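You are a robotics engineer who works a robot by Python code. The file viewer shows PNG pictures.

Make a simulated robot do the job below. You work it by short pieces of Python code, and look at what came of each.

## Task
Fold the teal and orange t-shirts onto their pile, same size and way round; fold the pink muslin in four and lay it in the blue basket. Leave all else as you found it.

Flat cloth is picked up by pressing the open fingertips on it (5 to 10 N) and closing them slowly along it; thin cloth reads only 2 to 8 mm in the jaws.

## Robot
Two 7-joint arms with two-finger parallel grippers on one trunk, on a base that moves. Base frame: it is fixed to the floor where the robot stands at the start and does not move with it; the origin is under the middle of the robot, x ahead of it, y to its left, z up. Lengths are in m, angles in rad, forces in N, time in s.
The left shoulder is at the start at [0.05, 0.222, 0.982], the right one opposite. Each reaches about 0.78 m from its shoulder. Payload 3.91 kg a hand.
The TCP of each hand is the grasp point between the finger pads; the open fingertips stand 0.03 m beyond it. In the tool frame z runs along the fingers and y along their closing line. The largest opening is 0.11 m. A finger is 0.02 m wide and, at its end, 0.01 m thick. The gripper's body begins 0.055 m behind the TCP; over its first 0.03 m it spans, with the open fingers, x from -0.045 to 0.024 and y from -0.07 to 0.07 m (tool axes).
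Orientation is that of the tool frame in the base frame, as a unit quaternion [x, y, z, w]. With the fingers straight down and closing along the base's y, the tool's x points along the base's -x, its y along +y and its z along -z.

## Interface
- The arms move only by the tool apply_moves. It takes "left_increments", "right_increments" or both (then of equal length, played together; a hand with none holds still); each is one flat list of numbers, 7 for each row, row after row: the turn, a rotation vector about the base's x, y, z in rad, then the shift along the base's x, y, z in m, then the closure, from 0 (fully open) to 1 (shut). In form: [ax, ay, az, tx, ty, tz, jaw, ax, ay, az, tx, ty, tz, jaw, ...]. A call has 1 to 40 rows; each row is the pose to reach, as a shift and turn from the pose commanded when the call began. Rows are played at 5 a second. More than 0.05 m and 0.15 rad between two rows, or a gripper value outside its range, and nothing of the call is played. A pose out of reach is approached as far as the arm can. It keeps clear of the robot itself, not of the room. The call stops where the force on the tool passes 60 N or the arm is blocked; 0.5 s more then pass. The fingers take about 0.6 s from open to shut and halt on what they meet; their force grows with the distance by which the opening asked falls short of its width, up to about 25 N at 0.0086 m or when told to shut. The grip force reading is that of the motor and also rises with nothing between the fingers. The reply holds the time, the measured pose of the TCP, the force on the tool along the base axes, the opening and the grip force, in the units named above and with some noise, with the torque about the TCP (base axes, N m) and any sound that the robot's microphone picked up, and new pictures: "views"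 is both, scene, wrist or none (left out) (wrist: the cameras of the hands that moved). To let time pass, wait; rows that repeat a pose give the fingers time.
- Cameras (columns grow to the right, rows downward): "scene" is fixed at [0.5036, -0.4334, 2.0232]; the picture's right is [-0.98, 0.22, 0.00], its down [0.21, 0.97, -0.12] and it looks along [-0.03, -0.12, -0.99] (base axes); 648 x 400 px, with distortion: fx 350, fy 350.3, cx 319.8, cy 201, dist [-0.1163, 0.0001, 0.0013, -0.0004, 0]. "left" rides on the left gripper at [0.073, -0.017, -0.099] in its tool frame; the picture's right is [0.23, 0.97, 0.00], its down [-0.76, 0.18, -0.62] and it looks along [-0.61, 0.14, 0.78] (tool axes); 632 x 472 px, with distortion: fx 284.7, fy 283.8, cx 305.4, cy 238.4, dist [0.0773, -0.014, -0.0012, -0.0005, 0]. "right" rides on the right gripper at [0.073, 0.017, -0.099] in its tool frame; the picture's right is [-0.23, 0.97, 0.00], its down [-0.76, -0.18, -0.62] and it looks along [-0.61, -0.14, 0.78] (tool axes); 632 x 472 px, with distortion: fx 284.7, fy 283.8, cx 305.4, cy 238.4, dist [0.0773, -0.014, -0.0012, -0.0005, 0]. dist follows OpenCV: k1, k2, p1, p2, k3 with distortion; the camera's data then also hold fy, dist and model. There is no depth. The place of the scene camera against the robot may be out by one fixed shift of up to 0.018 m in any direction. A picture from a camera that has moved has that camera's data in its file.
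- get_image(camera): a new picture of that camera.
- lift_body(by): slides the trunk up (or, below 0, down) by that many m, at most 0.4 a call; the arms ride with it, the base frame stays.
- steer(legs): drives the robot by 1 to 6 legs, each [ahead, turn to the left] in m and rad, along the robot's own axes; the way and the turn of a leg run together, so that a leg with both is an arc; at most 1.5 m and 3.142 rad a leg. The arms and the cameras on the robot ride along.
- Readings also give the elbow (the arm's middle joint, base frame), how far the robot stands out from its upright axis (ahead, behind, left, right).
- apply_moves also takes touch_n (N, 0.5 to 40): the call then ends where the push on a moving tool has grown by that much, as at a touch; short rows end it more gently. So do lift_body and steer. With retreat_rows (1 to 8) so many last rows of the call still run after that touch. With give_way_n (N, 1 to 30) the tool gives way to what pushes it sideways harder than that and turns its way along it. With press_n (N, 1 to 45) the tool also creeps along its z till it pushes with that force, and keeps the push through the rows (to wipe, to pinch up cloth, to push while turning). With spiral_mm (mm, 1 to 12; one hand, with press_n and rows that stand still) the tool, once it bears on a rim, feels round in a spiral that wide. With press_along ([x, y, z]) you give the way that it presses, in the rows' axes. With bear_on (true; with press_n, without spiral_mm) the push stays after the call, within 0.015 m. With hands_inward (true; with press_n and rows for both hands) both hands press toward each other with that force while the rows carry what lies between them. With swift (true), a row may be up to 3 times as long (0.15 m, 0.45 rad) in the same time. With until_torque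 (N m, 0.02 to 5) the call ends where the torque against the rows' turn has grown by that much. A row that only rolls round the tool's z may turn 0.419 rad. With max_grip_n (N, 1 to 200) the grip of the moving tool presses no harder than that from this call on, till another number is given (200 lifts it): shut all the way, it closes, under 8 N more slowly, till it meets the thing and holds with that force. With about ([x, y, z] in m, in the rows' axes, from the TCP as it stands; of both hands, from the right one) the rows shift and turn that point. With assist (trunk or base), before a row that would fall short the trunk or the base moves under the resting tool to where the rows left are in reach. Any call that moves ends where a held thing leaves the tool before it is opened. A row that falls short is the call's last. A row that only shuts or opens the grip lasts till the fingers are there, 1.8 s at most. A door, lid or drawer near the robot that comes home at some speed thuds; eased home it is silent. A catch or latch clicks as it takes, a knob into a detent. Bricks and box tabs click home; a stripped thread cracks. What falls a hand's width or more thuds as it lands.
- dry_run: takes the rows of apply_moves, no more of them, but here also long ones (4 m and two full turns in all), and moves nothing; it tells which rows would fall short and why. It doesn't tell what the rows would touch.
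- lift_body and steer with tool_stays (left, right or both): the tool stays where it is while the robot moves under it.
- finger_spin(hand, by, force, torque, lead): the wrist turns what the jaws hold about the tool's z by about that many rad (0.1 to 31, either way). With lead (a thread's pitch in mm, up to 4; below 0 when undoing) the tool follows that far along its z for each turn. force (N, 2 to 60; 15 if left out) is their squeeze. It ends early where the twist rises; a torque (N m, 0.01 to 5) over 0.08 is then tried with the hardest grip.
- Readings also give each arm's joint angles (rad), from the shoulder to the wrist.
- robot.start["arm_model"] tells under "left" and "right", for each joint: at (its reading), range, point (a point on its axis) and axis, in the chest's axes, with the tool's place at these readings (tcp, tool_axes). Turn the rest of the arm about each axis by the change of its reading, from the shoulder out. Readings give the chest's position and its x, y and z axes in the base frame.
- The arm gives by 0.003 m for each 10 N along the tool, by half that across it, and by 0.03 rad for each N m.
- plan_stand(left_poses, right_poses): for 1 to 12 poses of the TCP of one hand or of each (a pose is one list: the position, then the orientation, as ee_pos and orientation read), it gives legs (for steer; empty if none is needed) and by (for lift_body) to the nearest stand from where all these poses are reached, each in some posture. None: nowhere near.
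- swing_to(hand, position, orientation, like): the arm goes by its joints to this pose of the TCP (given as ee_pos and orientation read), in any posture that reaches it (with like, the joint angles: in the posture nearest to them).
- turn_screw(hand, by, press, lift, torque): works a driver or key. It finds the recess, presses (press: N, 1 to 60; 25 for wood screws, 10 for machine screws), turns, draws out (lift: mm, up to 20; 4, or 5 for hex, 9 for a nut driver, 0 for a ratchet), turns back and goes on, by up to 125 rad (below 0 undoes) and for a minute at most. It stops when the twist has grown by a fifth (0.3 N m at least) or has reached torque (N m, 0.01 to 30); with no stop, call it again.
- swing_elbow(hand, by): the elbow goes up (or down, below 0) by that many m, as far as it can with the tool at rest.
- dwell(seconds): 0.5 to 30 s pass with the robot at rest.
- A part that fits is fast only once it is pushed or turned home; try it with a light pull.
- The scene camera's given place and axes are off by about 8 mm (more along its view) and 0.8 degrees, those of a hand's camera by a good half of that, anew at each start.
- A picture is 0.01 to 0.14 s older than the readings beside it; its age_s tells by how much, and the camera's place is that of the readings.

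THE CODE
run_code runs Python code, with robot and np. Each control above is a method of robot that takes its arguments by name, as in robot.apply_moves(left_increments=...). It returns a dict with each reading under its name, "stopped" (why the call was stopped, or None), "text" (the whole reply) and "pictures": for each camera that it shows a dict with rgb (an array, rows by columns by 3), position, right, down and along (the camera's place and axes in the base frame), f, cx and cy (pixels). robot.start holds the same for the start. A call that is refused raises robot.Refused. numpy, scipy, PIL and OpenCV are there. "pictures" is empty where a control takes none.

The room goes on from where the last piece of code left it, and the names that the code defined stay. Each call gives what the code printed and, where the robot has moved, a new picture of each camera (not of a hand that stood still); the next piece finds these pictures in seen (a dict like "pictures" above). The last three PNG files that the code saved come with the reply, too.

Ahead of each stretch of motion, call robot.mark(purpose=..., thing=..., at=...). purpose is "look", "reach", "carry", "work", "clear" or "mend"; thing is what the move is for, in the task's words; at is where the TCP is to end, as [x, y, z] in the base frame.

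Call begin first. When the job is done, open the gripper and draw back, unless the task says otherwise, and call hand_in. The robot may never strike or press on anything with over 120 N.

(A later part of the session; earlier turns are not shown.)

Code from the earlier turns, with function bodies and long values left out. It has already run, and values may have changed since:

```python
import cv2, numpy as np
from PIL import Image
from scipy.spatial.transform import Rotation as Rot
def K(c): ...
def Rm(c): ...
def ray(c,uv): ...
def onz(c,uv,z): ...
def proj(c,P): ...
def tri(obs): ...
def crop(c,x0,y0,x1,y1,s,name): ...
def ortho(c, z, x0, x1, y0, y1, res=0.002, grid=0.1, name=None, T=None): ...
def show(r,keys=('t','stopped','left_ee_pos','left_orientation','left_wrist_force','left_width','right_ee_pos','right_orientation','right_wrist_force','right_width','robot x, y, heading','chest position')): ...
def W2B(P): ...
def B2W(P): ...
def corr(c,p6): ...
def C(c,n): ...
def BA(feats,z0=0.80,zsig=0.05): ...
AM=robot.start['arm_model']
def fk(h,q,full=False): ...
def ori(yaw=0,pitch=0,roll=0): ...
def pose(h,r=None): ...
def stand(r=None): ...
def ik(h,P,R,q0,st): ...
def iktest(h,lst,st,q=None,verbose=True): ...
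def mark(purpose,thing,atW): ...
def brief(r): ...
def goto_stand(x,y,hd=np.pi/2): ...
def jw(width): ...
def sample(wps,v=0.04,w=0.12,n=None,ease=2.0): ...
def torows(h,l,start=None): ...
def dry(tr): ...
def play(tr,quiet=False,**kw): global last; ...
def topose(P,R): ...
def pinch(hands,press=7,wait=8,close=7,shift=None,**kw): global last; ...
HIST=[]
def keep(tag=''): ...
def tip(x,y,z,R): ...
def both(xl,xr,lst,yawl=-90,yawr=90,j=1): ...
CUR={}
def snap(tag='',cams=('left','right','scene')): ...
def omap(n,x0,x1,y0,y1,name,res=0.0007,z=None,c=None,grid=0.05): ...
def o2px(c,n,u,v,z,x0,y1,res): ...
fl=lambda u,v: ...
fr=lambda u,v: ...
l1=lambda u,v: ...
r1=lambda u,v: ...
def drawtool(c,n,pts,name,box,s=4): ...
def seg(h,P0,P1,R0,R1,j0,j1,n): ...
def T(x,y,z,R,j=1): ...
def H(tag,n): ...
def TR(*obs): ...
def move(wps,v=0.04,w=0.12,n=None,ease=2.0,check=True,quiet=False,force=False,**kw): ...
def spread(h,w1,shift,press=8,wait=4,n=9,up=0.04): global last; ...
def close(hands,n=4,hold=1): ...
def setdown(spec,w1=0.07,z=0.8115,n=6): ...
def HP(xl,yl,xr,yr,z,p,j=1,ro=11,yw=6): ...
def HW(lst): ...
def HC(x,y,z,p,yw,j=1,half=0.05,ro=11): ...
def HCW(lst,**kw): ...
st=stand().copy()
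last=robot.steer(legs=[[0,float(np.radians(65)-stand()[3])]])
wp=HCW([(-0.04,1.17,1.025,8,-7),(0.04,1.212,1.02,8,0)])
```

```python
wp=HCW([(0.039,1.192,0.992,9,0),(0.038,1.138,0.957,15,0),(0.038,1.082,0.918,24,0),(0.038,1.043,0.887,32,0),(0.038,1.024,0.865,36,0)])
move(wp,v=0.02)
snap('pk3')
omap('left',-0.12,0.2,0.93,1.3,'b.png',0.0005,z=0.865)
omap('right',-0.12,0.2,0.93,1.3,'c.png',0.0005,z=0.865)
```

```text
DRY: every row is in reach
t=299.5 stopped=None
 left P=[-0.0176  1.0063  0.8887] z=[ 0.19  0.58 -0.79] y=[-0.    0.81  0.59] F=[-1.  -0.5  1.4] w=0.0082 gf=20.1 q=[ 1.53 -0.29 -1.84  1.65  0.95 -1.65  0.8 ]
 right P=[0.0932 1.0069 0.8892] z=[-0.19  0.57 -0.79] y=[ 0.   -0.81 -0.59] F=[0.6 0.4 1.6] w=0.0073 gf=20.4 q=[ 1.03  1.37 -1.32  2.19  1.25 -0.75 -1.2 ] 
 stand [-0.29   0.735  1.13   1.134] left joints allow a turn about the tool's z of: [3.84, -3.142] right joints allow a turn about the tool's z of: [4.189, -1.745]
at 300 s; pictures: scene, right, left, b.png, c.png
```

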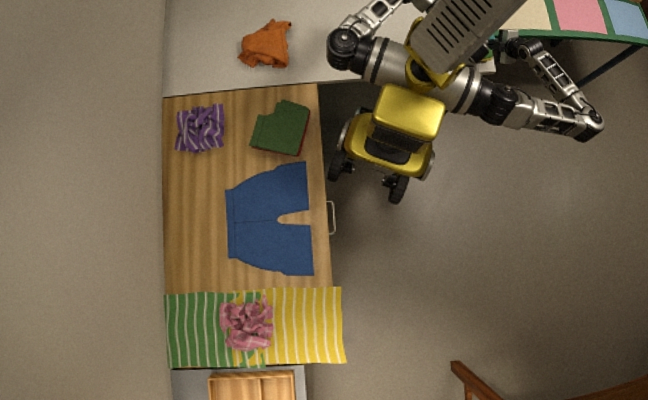

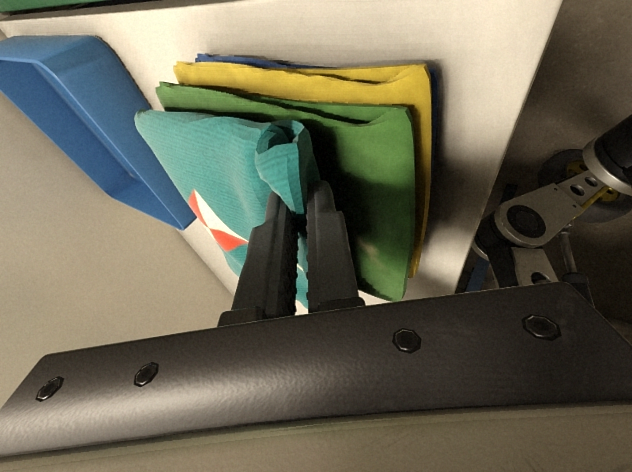

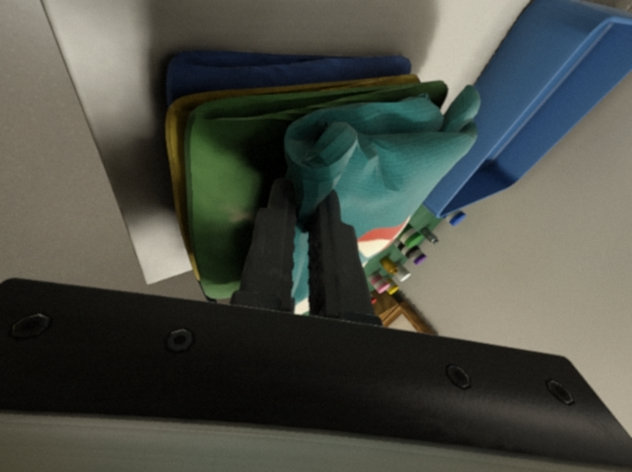

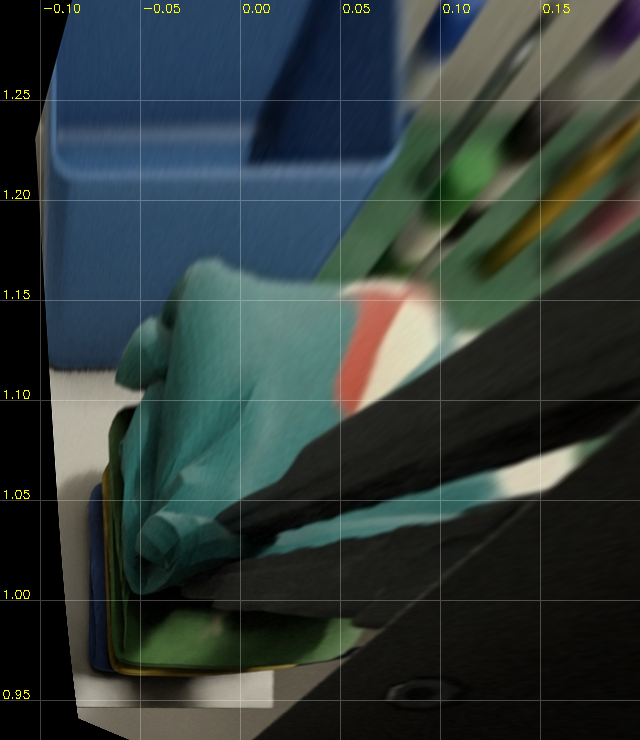

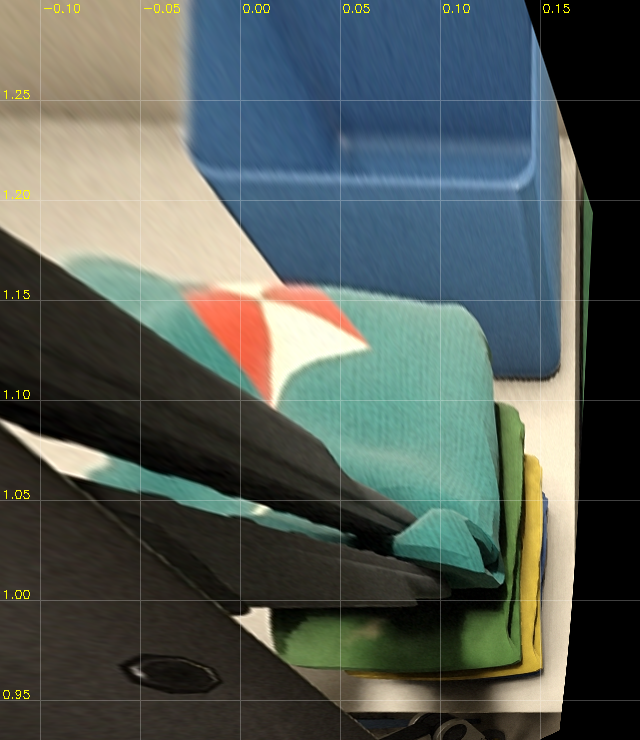

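```python
crop(CUR['left'],280,80,500,320,4,'a.png'); crop(CUR['right'],120,80,340,320,4,'b.png')
L=C(CUR['left'],'left'); Rr=C(CUR['right'],'right')
def px(c,P): return proj(c,W2B(P))[0]
TR((L,px(L,[0.075,1.15,0.865])),(Rr,px(Rr,[0.012,1.153,0.865])))
TR((L,px(L,[0.055,1.095,0.865])),(Rr,px(Rr,[0.018,1.10,0.865])))
print(B2W(L['position']),B2W(Rr['position']))
```

```text
[0.0435 1.1143 0.8789] [[0.3, 0.2], [0.3, -0.2]]
[0.0386 1.08   0.8738] [[1.0, 0.6], [1.1, -0.6]]
[-0.106   0.9448  0.9436] [0.1844 0.9416 0.9428]
at 300 s; pictures: a.png, b.png
```

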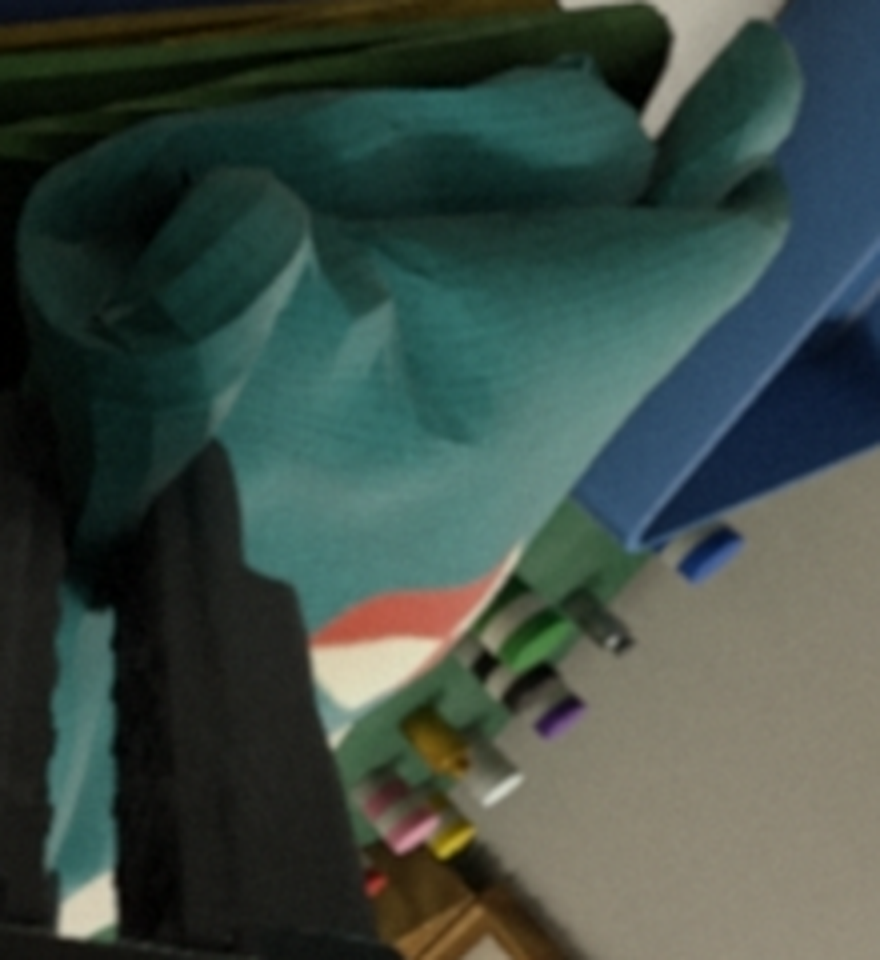

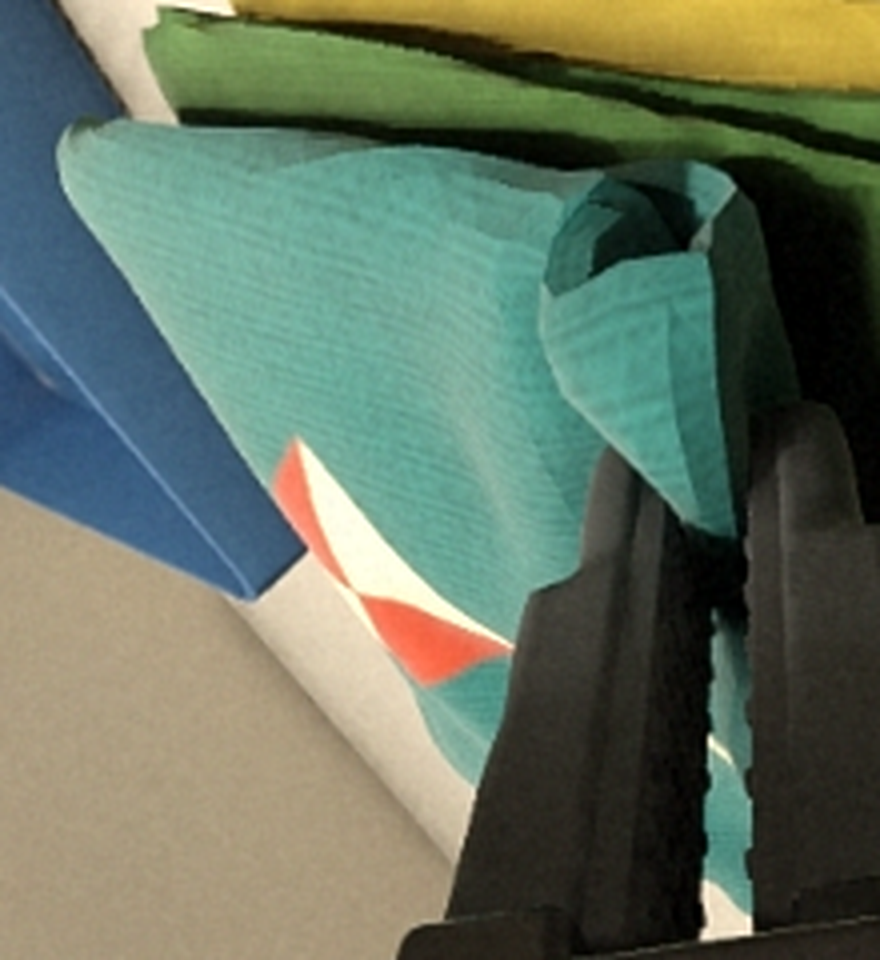

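```python
wp=HCW([(0.037,1.008,0.867,33,0),(0.035,0.993,0.860,30,0)])
move(wp,v=0.01,ease=1)
snap('pk4')
```

```text
DRY: every row is in reach
t=301.1 stopped=None
 left P=[-0.021   0.9785  0.8859] z=[ 0.19  0.49 -0.85] y=[-0.    0.87  0.5 ] F=[-0.4  0.9  1.4] w=0.0082 gf=20.7 q=[ 1.49 -0.29 -1.79  1.67  0.99 -1.64  0.82]
 right P=[0.0913 0.9777 0.8855] z=[-0.19  0.5  -0.85] y=[-0.   -0.86 -0.51] F=[0.8 1.6 1.5] w=0.0076 gf=20.4 q=[ 1.02  1.42 -1.32  2.25  1.3  -0.83 -1.2 ] 
 stand [-0.29   0.735  1.13   1.134] left joints allow a turn about the tool's z of: [3.84, -2.618] right joints allow a turn about the tool's z of: [4.189, -1.745]
at 301 s; pictures: scene, right, left
```

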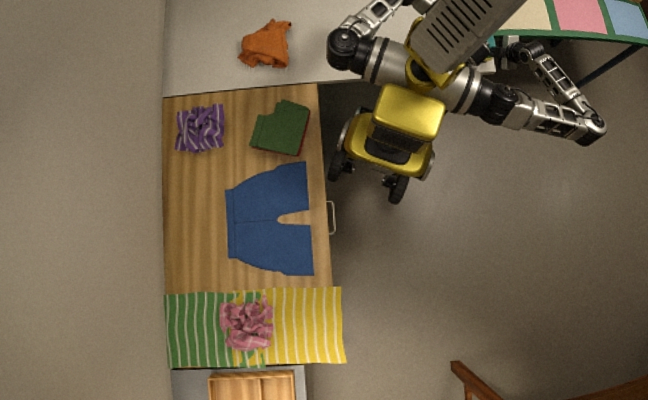

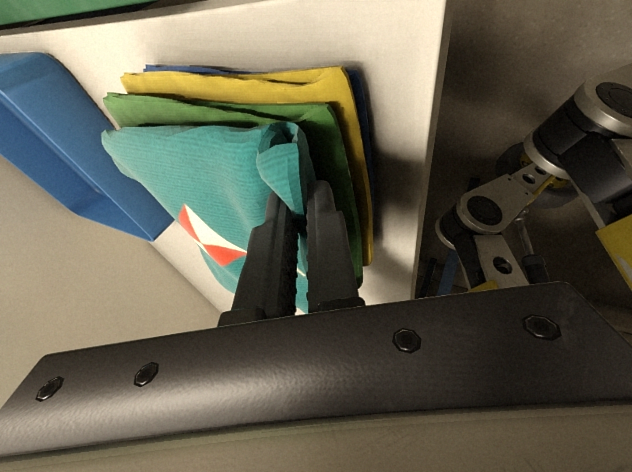

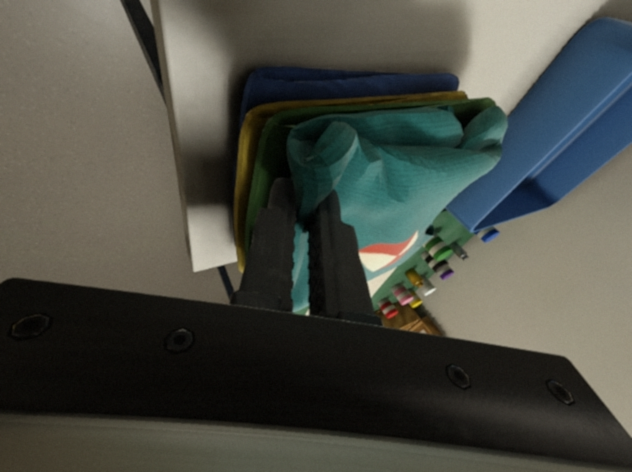

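```python
mark('clear','teal t-shirt',[0.0,1.05,1.0])
J1=jw(0.03)
wp=HCW([(0.035,0.988,0.860,30,0,J1),(0.035,0.975,0.885,26,0,J1),(0.033,0.985,0.925,18,0,J1),(0.02,1.05,0.975,6,0,jw(0.04))])
move(wp,v=0.025,ease=1.5)
snap('teal_done')
omap('left',-0.12,0.2,0.93,1.25,'b.png',0.0005,z=0.865)
omap('right',-0.12,0.2,0.93,1.25,'c.png',0.0005,z=0.865)
```

```text
DRY: every row is in reach
t=303.4 stopped=None
 left P=[-0.0352  1.0473  1.0043] z=[ 0.19  0.1  -0.98] y=[0.   0.99 0.11] F=[-0.5 -0.8  0.4] w=0.0393 gf=0.0 q=[ 1.56  0.02 -1.36  1.62  1.39 -1.65  0.43]
 right P=[0.0756 1.0471 1.004 ] z=[-0.19  0.1  -0.98] y=[ 0.  -1.  -0.1] F=[ 2.1 -0.4  0.7] w=0.0397 gf=0.0 q=[ 1.42  0.9  -1.17  1.82  1.68 -1.69 -1.09] 
 stand [-0.29   0.735  1.13   1.134] left joints allow a turn about the tool's z of: [3.316, -2.618] right joints allow a turn about the tool's z of: [4.014, -1.92]
at 303 s; pictures: scene, right, left, b.png, c.png
```

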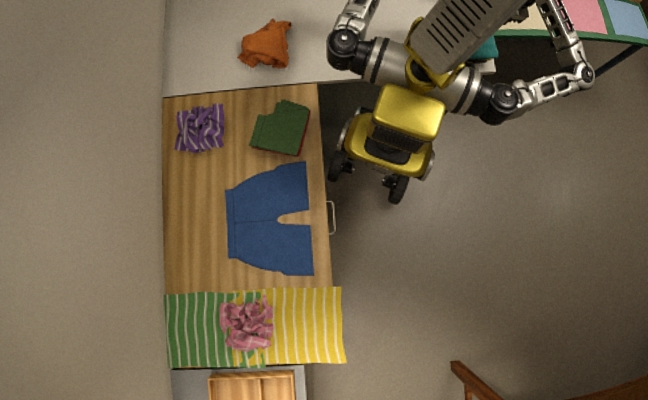

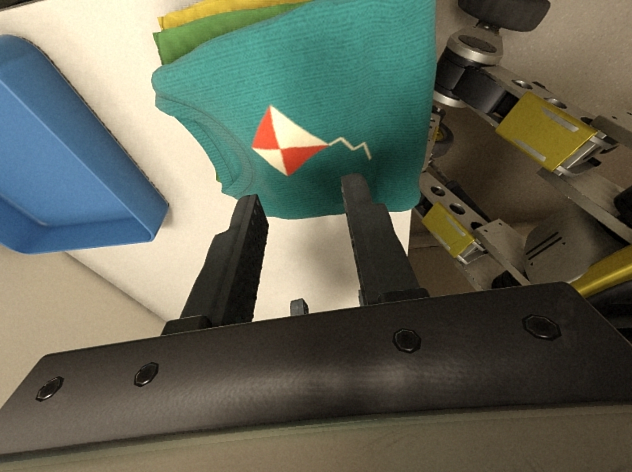

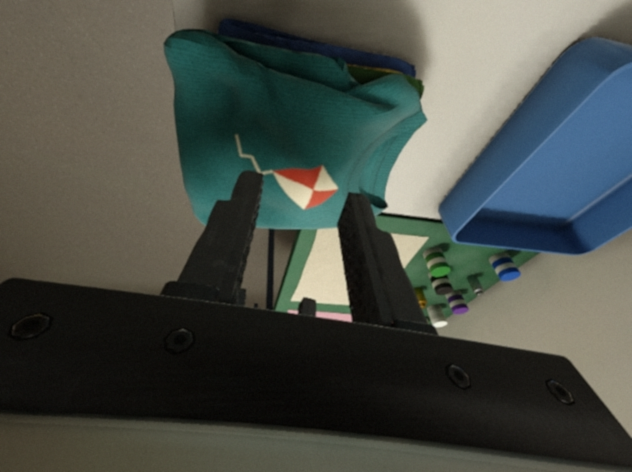

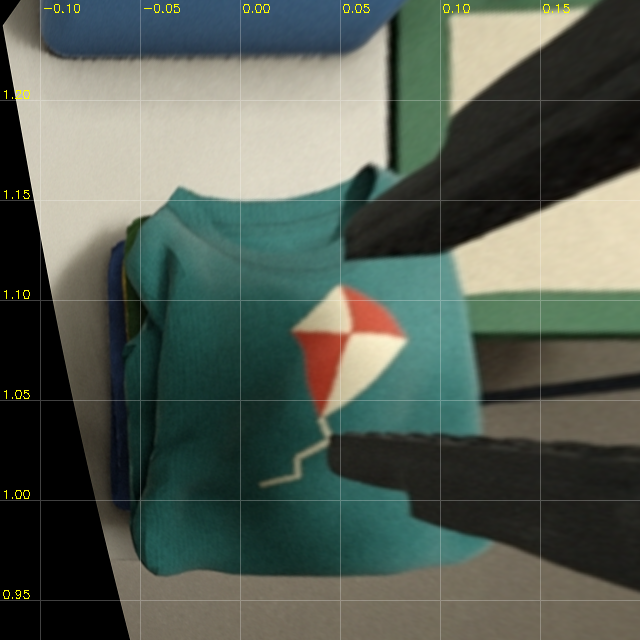

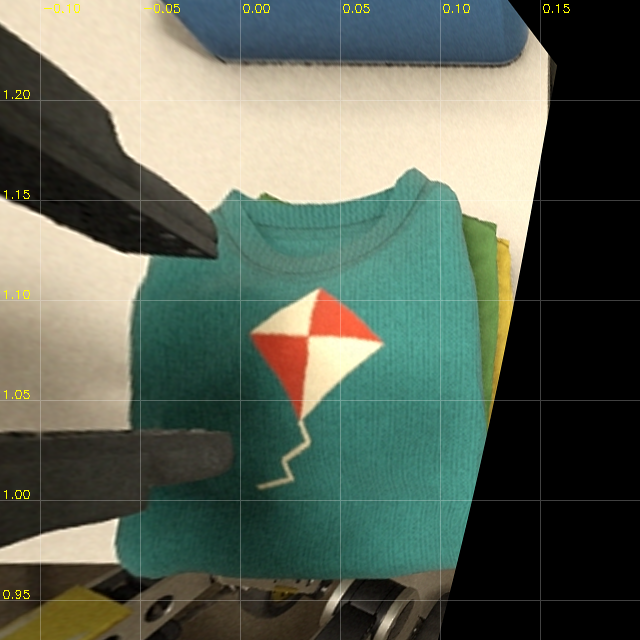

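```python
mark('reach','orange t-shirt',[-0.68,1.1,0.95])
last=robot.steer(legs=[[0,float(np.radians(122)-stand()[3])]]); brief(last)
snap('or0')
omap('scene',-0.95,-0.5,0.95,1.33,'a.png',0.0005,z=0.81)
```

```text
t=306.4 stopped=None
 left P=[-0.4126  1.1186  1.004 ] z=[ 0.02  0.22 -0.98] y=[-0.83  0.54  0.11] F=[ 0.3 -1.   0.3] w=0.0393 gf=0.1 q=[ 1.56  0.02 -1.36  1.63  1.39 -1.65  0.44]
 right P=[-0.3512  1.2123  1.0041] z=[-0.19 -0.11 -0.98] y=[ 0.83 -0.54 -0.1 ] F=[0.7 0.9 0.7] w=0.0397 gf=0.1 q=[ 1.42  0.9  -1.17  1.82  1.68 -1.69 -1.09] 
 stand [-0.29   0.735  1.13   2.129]
at 306 s; pictures: scene, right, left, a.png
```

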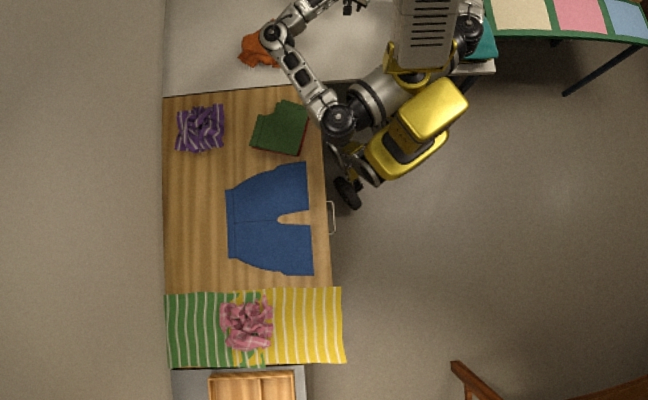

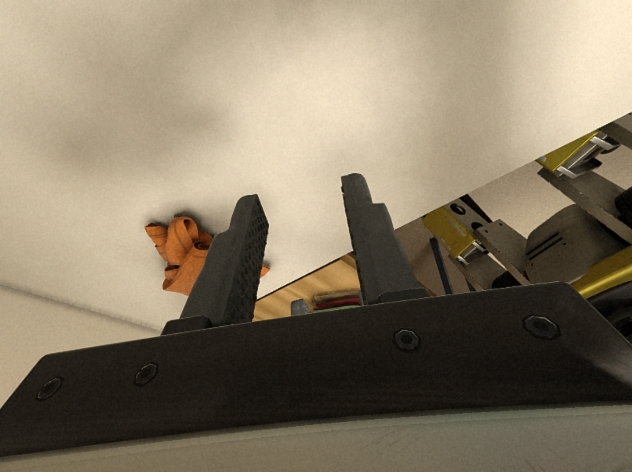

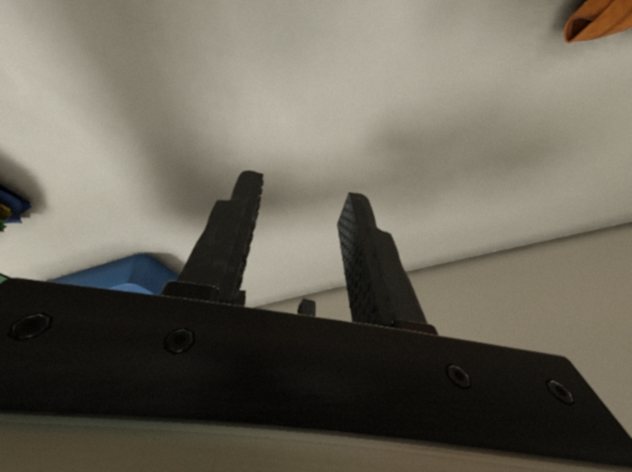

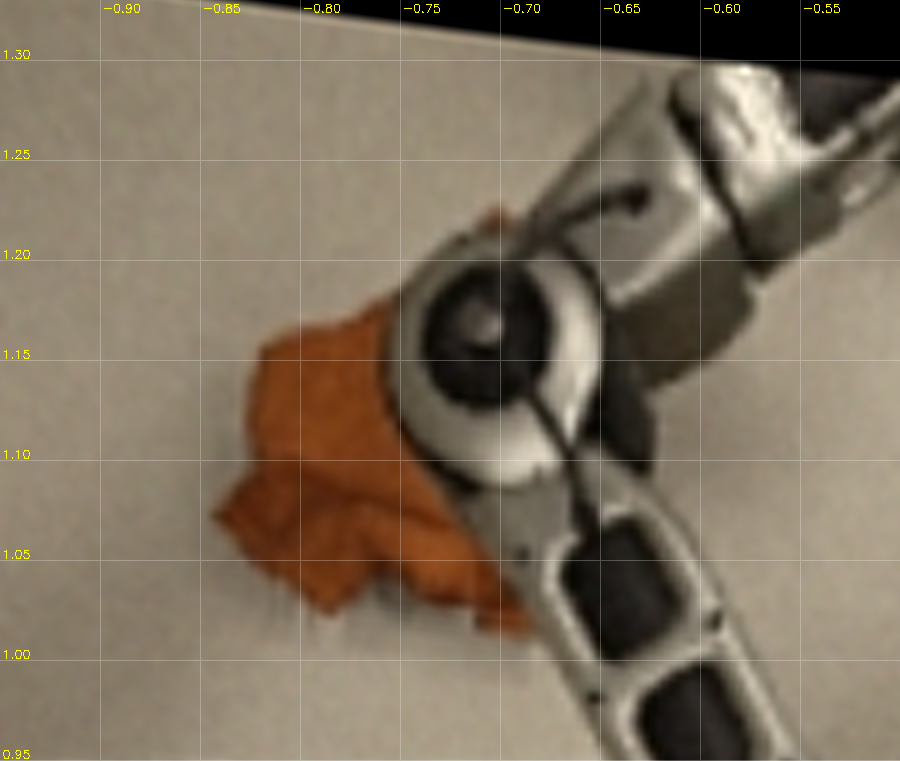

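```python
wp={'left':[T(-0.56,1.11,0.975,ori(-15,4,-4),jw(0.07)),T(-0.70,1.10,0.96,ori(0,0,0),jw(0.09))],
    'right':[T(-0.45,1.19,0.97,ori(120,2,11),jw(0.07)),T(-0.55,1.16,0.96,ori(95,0,10),jw(0.09))]}
move(wp,v=0.04)
snap('or1')
crop(CUR['left'],130,0,500,300,3,'a.png'); crop(CUR['right'],130,60,500,330,3,'b.png')
```

```text
DRY: every row is in reach
t=309.0 stopped=None
 left P=[-0.7003  1.0996  0.9903] z=[-0. -0. -1.] y=[-1. -0.  0.] F=[ 1.4  0.7 -0.5] w=0.0892 gf=0.0 q=[ 1.52  0.5  -1.32  1.34  1.47 -1.78  0.27]
 right P=[-0.5452  1.1595  0.9899] z=[-0.18  0.   -0.98] y=[ 0.08 -1.   -0.02] F=[1.3 1.5 0.7] w=0.0884 gf=0.1 q=[ 1.48  0.27 -1.29  1.44  1.43 -1.64  0.04] 
 stand [-0.29   0.735  1.13   2.131] left joints allow a turn about the tool's z of: [3.142, -2.793] right joints allow a turn about the tool's z of: [3.142, -2.967]
at 309 s; pictures: scene, right, left, a.png, b.png
```

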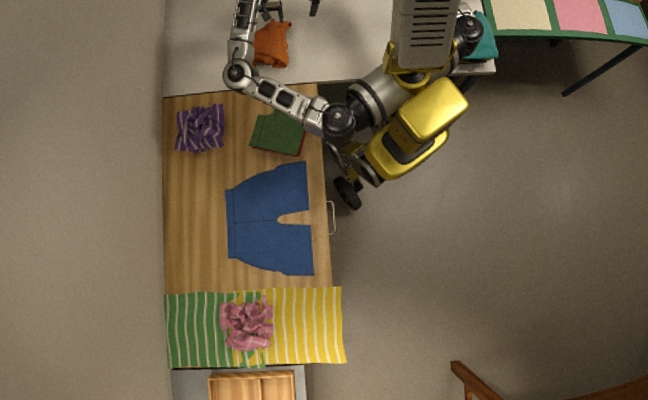

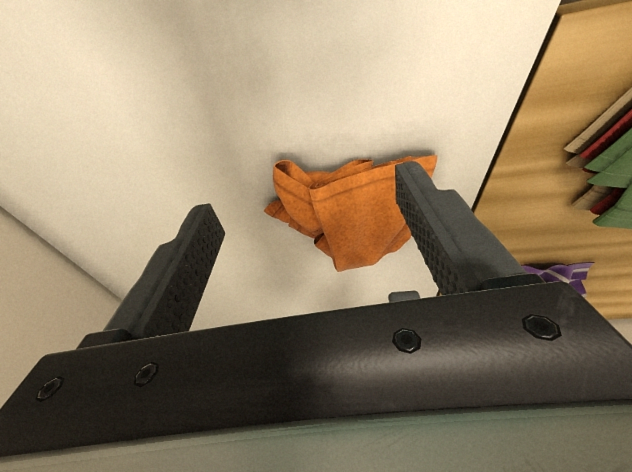

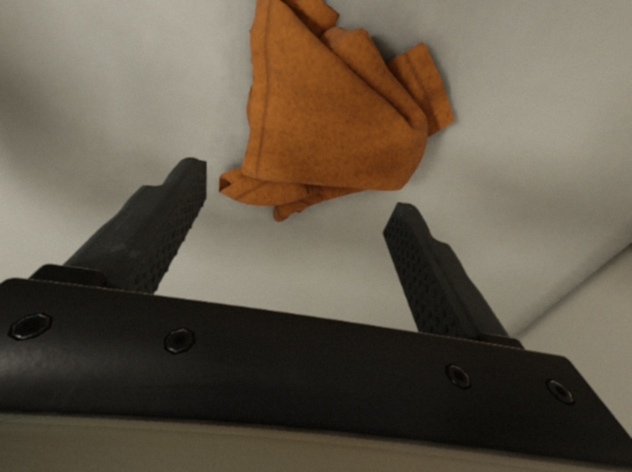

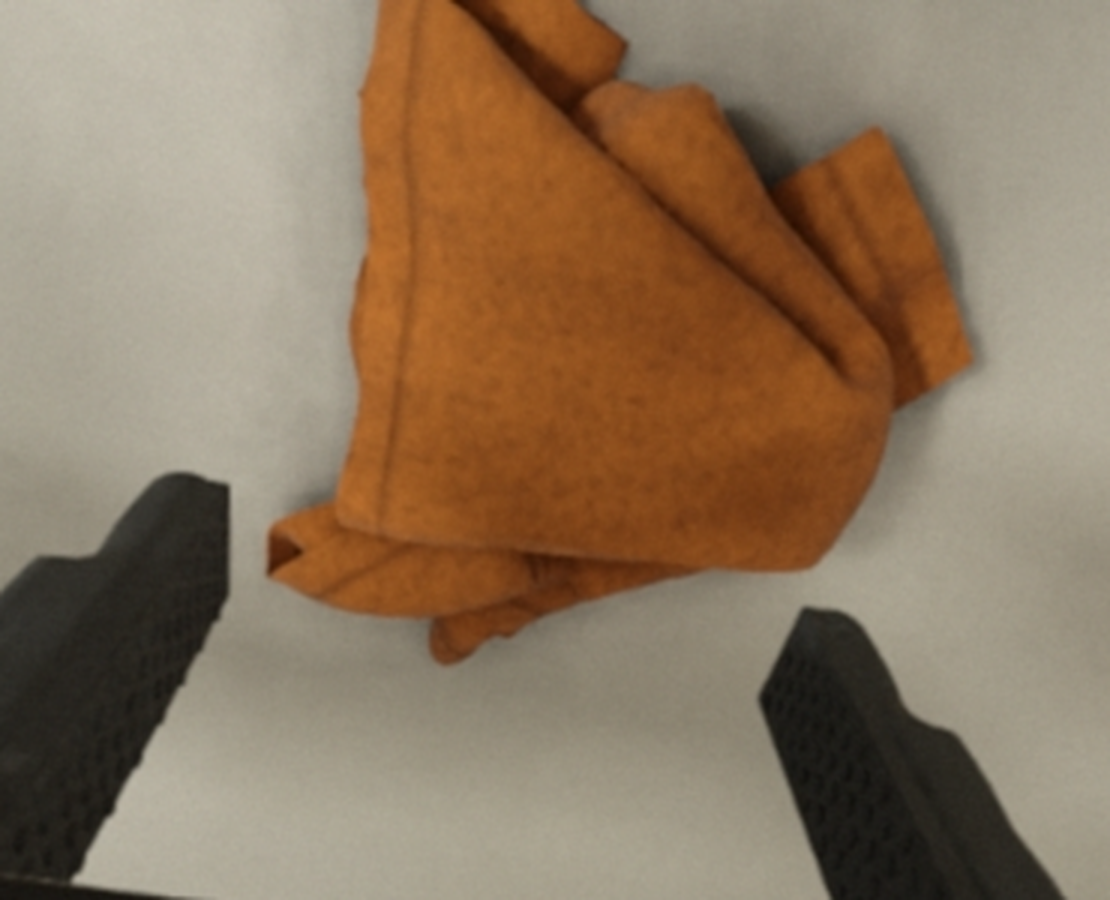

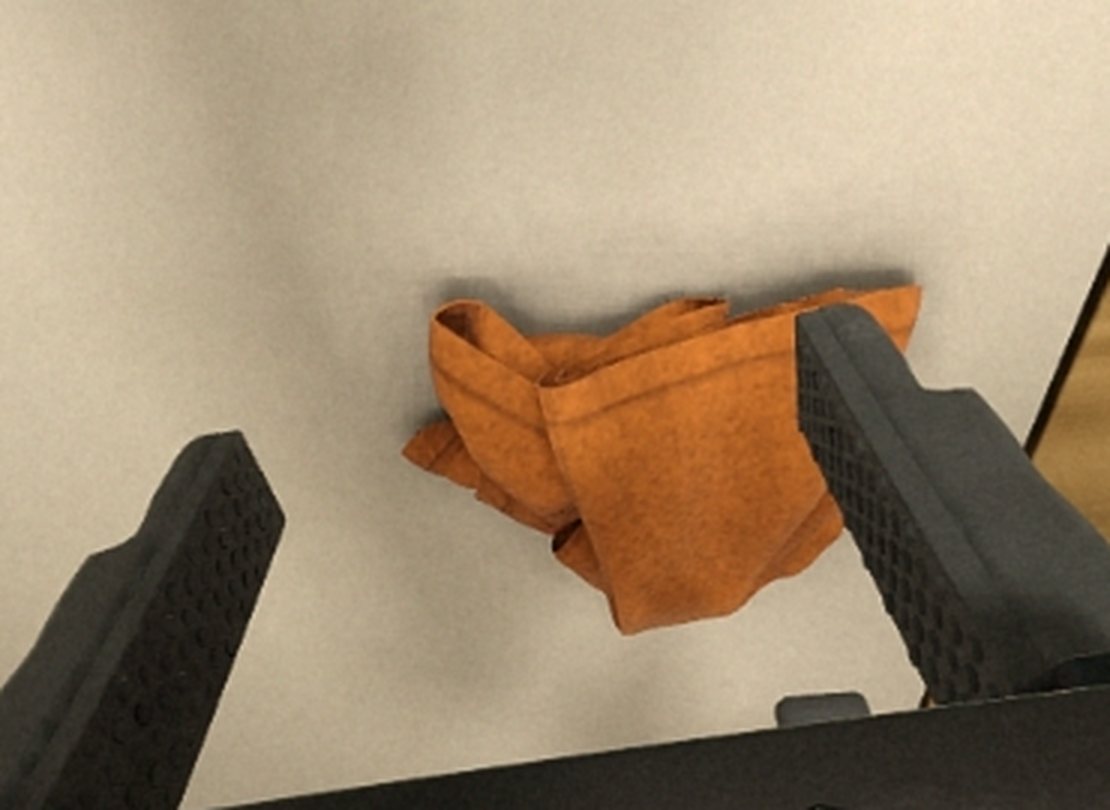

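```python
best=[]
for i,(t,n,c) in enumerate(HIST):
    if n=='scene': continue
    a=c['rgb'].astype(int)
    m=(a[...,0]>90)&(a[...,0]>1.7*a[...,1])&(a[...,1]>1.5*a[...,2])
    uv=proj(C(c,n),W2B([-0.72,1.11,0.82]))[0]
    best.append((m.sum(),i,t,n,uv.round(),B2W(c['position']).round(2)))
best.sort(key=lambda x:-x[0])
for b in best[:14]: print(b)
ims=[]
for b in best[:9]:
    c=HIST[b[1]][2]; u,v=b[4]
    u=int(np.clip(u,120,512)); v=int(np.clip(v,100,372))
    ims.append(np.array(Image.fromarray(c['rgb']).crop((u-120,v-100,u+120,v+100)).resize((600,500),Image.LANCZOS)))
Image.fromarray(np.vstack([np.hstack(ims[i*3:i*3+3]) for i in range(3)])).save('a.png')
```

```text
(np.int64(26336), 169, 'or1', 'left', array([324., 133.]), array([-0.68,  1.03,  1.09]))
(np.int64(23225), 84, 'look', 'left', array([623.,  83.]), array([-0.49,  1.08,  1.06]))
(np.int64(21899), 112, 'hemD', 'left', array([518., 217.]), array([-0.48,  1.  ,  1.06]))
(np.int64(21175), 27, 'sleeves', 'left', array([557., 232.]), array([-0.5 ,  0.97,  1.03]))
(np.int64(16072), 24, 'face down', 'left', array([543.,  91.]), array([-0.46,  1.05,  1.18]))
(np.int64(15880), 97, 'spread3', 'left', array([585.,  10.]), array([-0.5 ,  1.03,  1.14]))
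(np.int64(11819), 30, 'pre left flap', 'left', array([641., 331.]), array([-0.46,  0.99,  0.94]))
(np.int64(10237), 170, 'or1', 'right', array([357., 222.]), array([-0.45,  1.15,  1.07]))
(np.int64(9929), 36, 'left flap done', 'left', array([512., 246.]), array([-0.43,  0.95,  1.09]))
(np.int64(8301), 18, 'released', 'left', array([622., -83.]), array([-0.51,  1.03,  1.14]))
(np.int64(3423), 37, 'left flap done', 'right', array([660., 260.]), array([-0.23,  1.12,  1.09]))
(np.int64(3213), 19, 'released', 'right', array([585., 301.]), array([-0.13,  1.03,  1.14]))
(np.int64(2605), 124, 'slL2', 'left', array([768., 112.]), array([-0.36,  1.12,  1.07]))
(np.int64(2184), 167, 'or0', 'right', array([205., 273.]), array([-0.28,  1.27,  1.08]))
at 309 s; pictures: a.png
```

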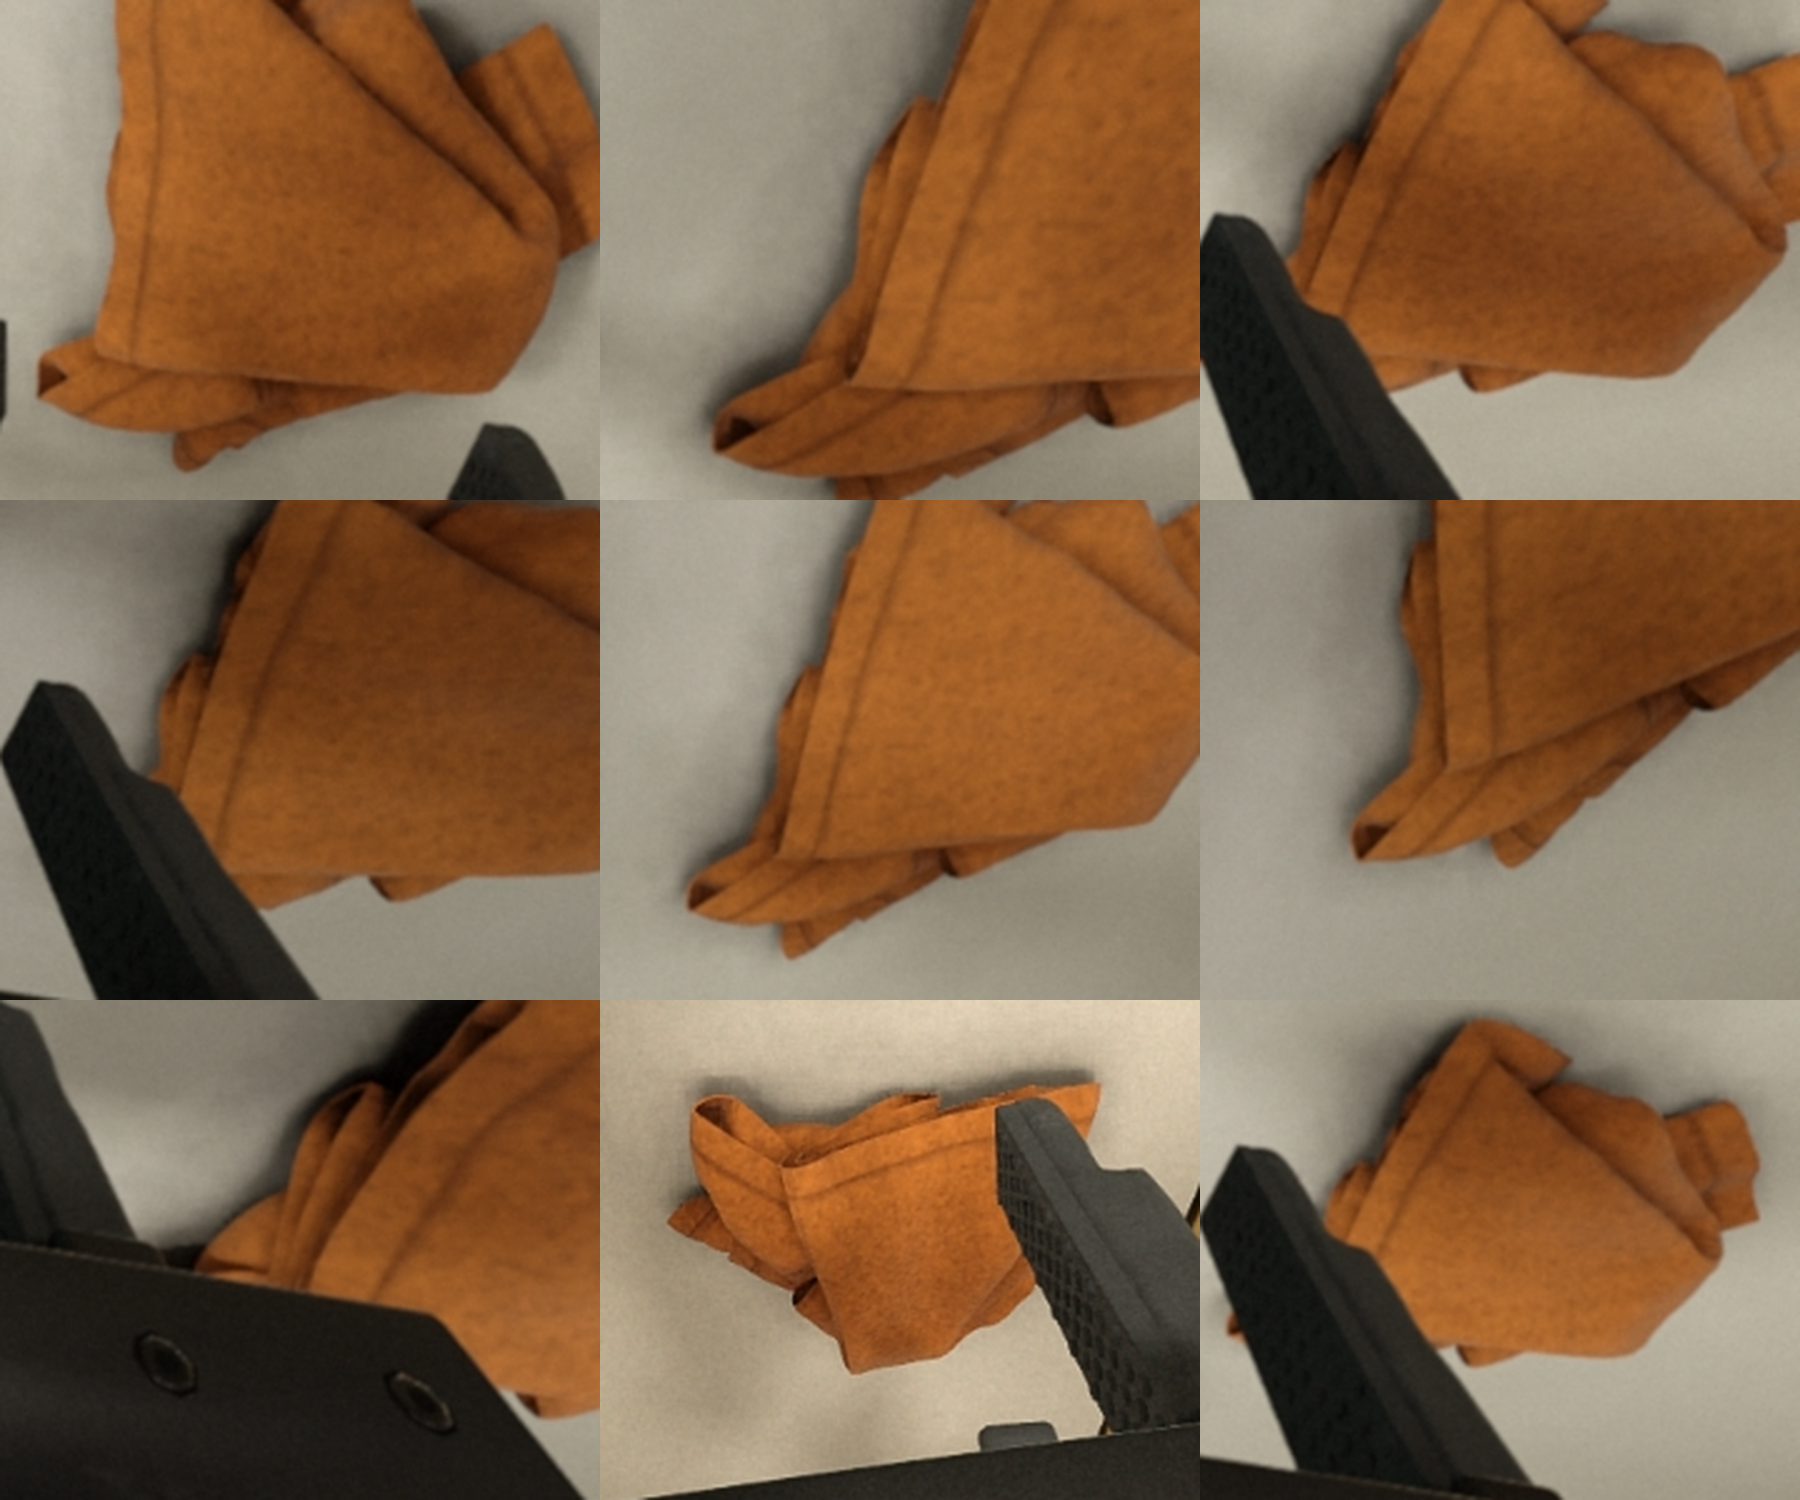

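```python
def HI(i): return C(HIST[i][2],HIST[i][1])
crop(HIST[36][2],420,130,632,330,5,'a.png')
crop(HIST[170][2],250,135,450,285,6,'b.png')
crop(HIST[112][2],400,70,632,330,4,'c.png')
```

```text
at 309 s; pictures: a.png, b.png, c.png
```

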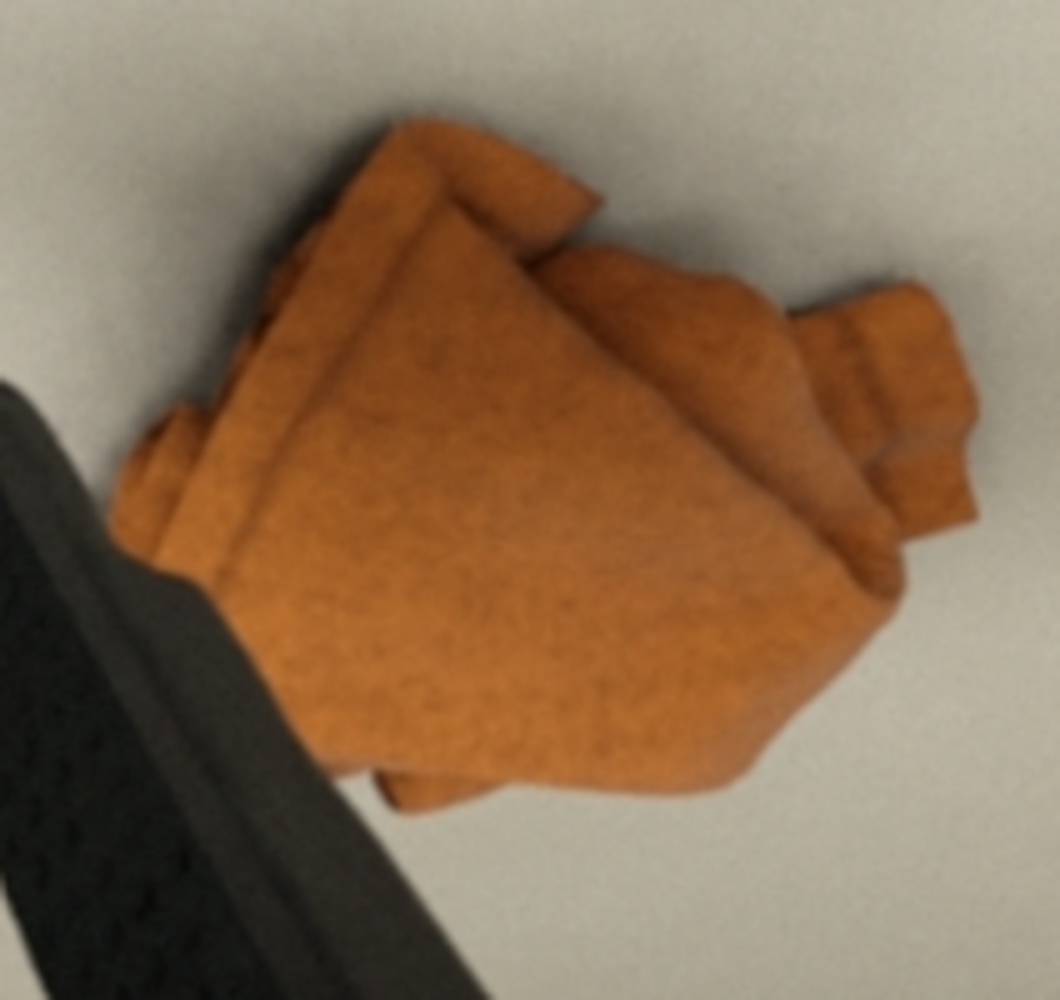

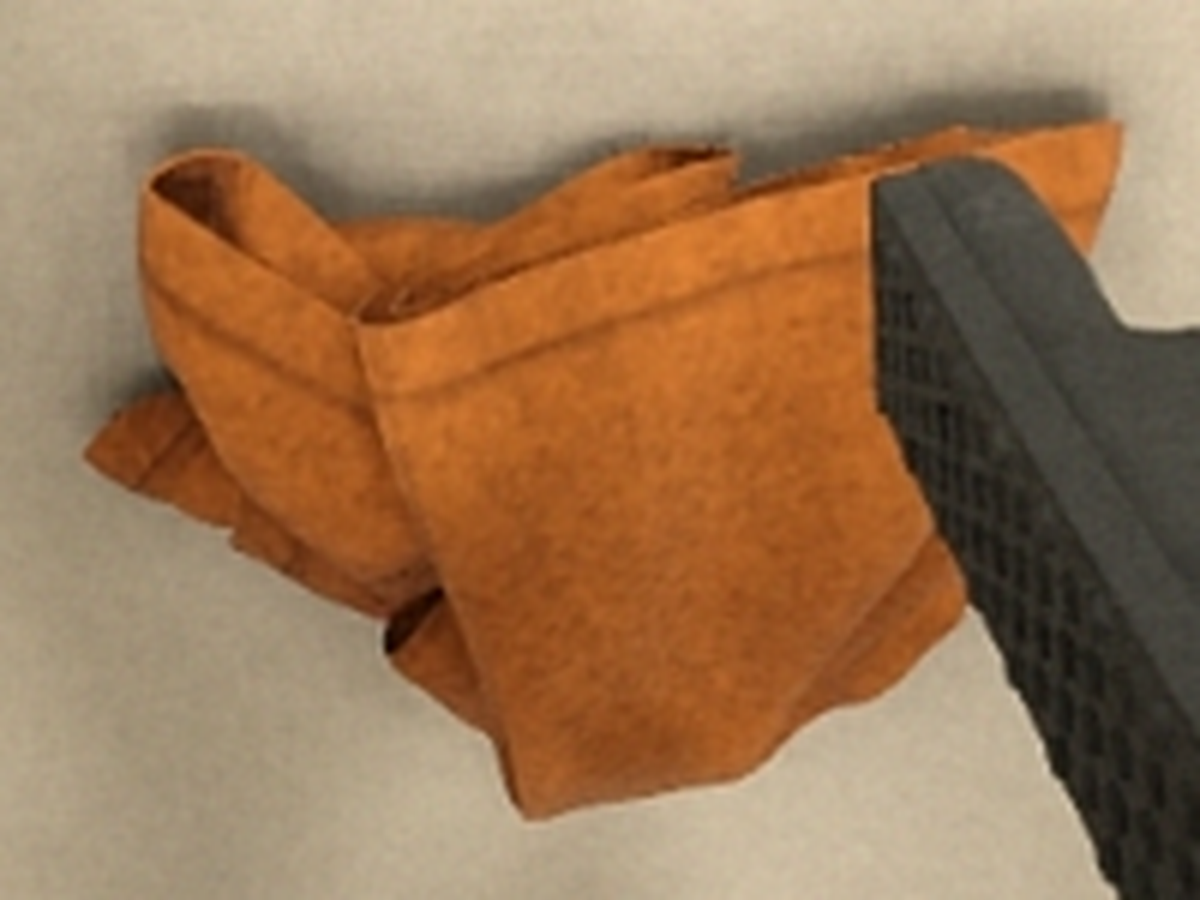

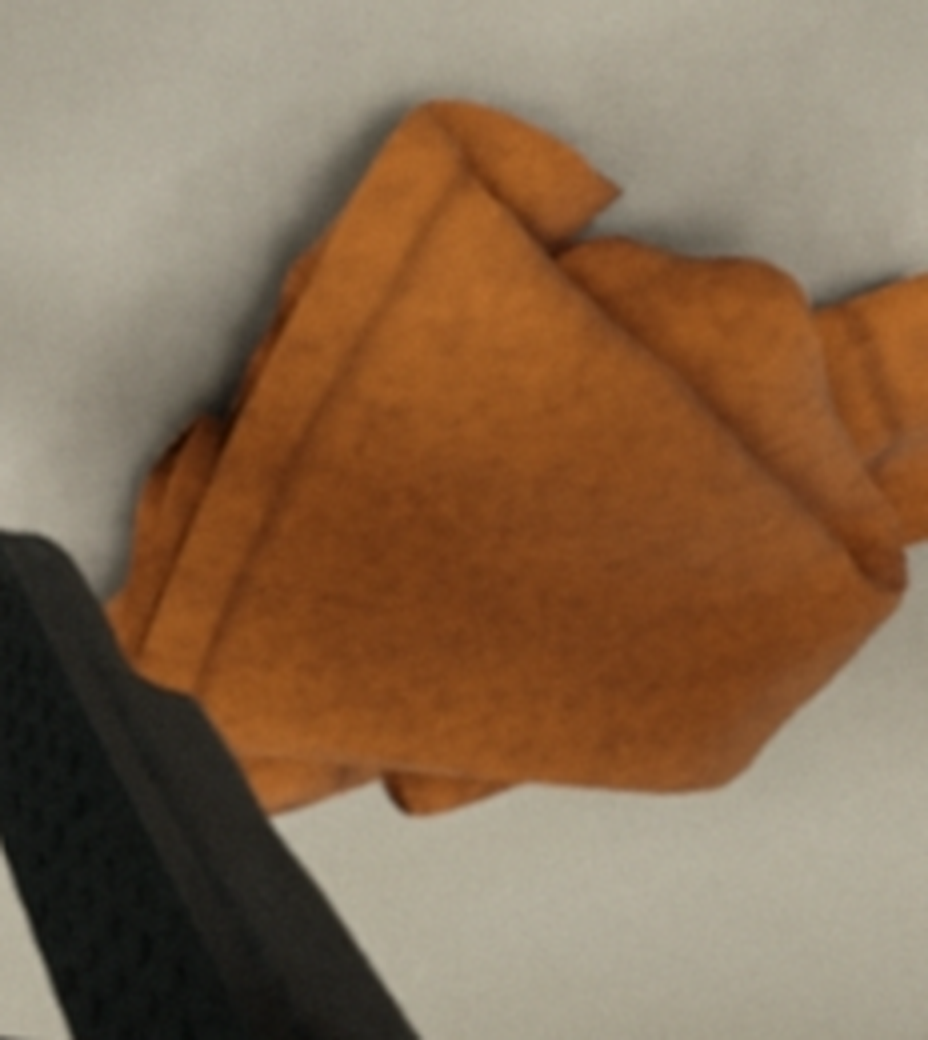

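```python
print('A'); A_=TR((HI(36),(540.8,170.4)),(HI(112),(555.5,117.5)),(HI(169),(339.3,15)))
print('D'); D_=TR((HI(36),(502,154)),(HI(112),(507.5,95)),(HI(170),(437,155.3)))
print('C'); C_=TR((HI(169),(242.7,173.3)),(HI(170),(310,188.3)))
print('E'); E_=TR((HI(170),(372.5,160.8)),(HI(36),(457,211)),(HI(112),(451,174.5)))
print('B'); B_=TR((HI(169),(219.3,186.7)),(HI(170),(275,165)))
print('cuff'); TR((HI(169),(423.3,42.3)),(HI(36),(604,187))); TR((HI(169),(454.3,120)),(HI(36),(615.4,233.6)))
print('notch'); TR((HI(169),(572/3+130,108/3)),(HI(36),(525/5+420,262/5+130)),(HI(112),(555/4+400,255/4+70)))
print('top far-left'); TR((HI(169),(812/3+130,568/3)),(HI(170),(530/6+250,820/6+135)))
print('apex'); TR((HI(169),(850/3+130,385/3)),(HI(36),(872/5+420,595/5+130)),(HI(112),(880/4+400,590/4+70)))
```

```text
A
[-0.7118  1.0287  0.7883] [[-0.2, -0.1], [-0.2, 0.7], [0.2, -0.7]]
D
[-0.6551  1.0195  0.7956] [[-0.5, 0.1], [-0.2, -0.6], [-0.1, 0.6]]
C
[-0.652   1.1623  0.8265] [[-0.4, -1.3], [-0.9, 0.8]]
E
[-0.6476  1.0898  0.7987] [[-0.0, 0.7], [-0.4, 0.1], [-0.1, -0.6]]
B
[-0.6277  1.1951  0.8087] [[0.1, 0.5], [0.3, -0.3]]
cuff
[-0.7841  1.0305  0.794 ] [[-0.0, 0.0], [0.0, 0.0]]
[-0.8396  1.0778  0.8008] [[0.2, -0.3], [-0.3, 0.2]]
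notch
[-0.7006  1.0429  0.7956] [[1.1, -2.7], [0.5, 0.7], [-2.6, 1.3]]
top far-left
[-0.8062  1.1405  0.8342] [[-0.1, -0.9], [-0.4, 0.4]]
apex
[-0.7921  1.0859  0.8326] [[-0.1, 0.2], [0.0, 0.1], [0.2, -0.3]]
at 309 s; pictures: none, as the robot has not moved
```

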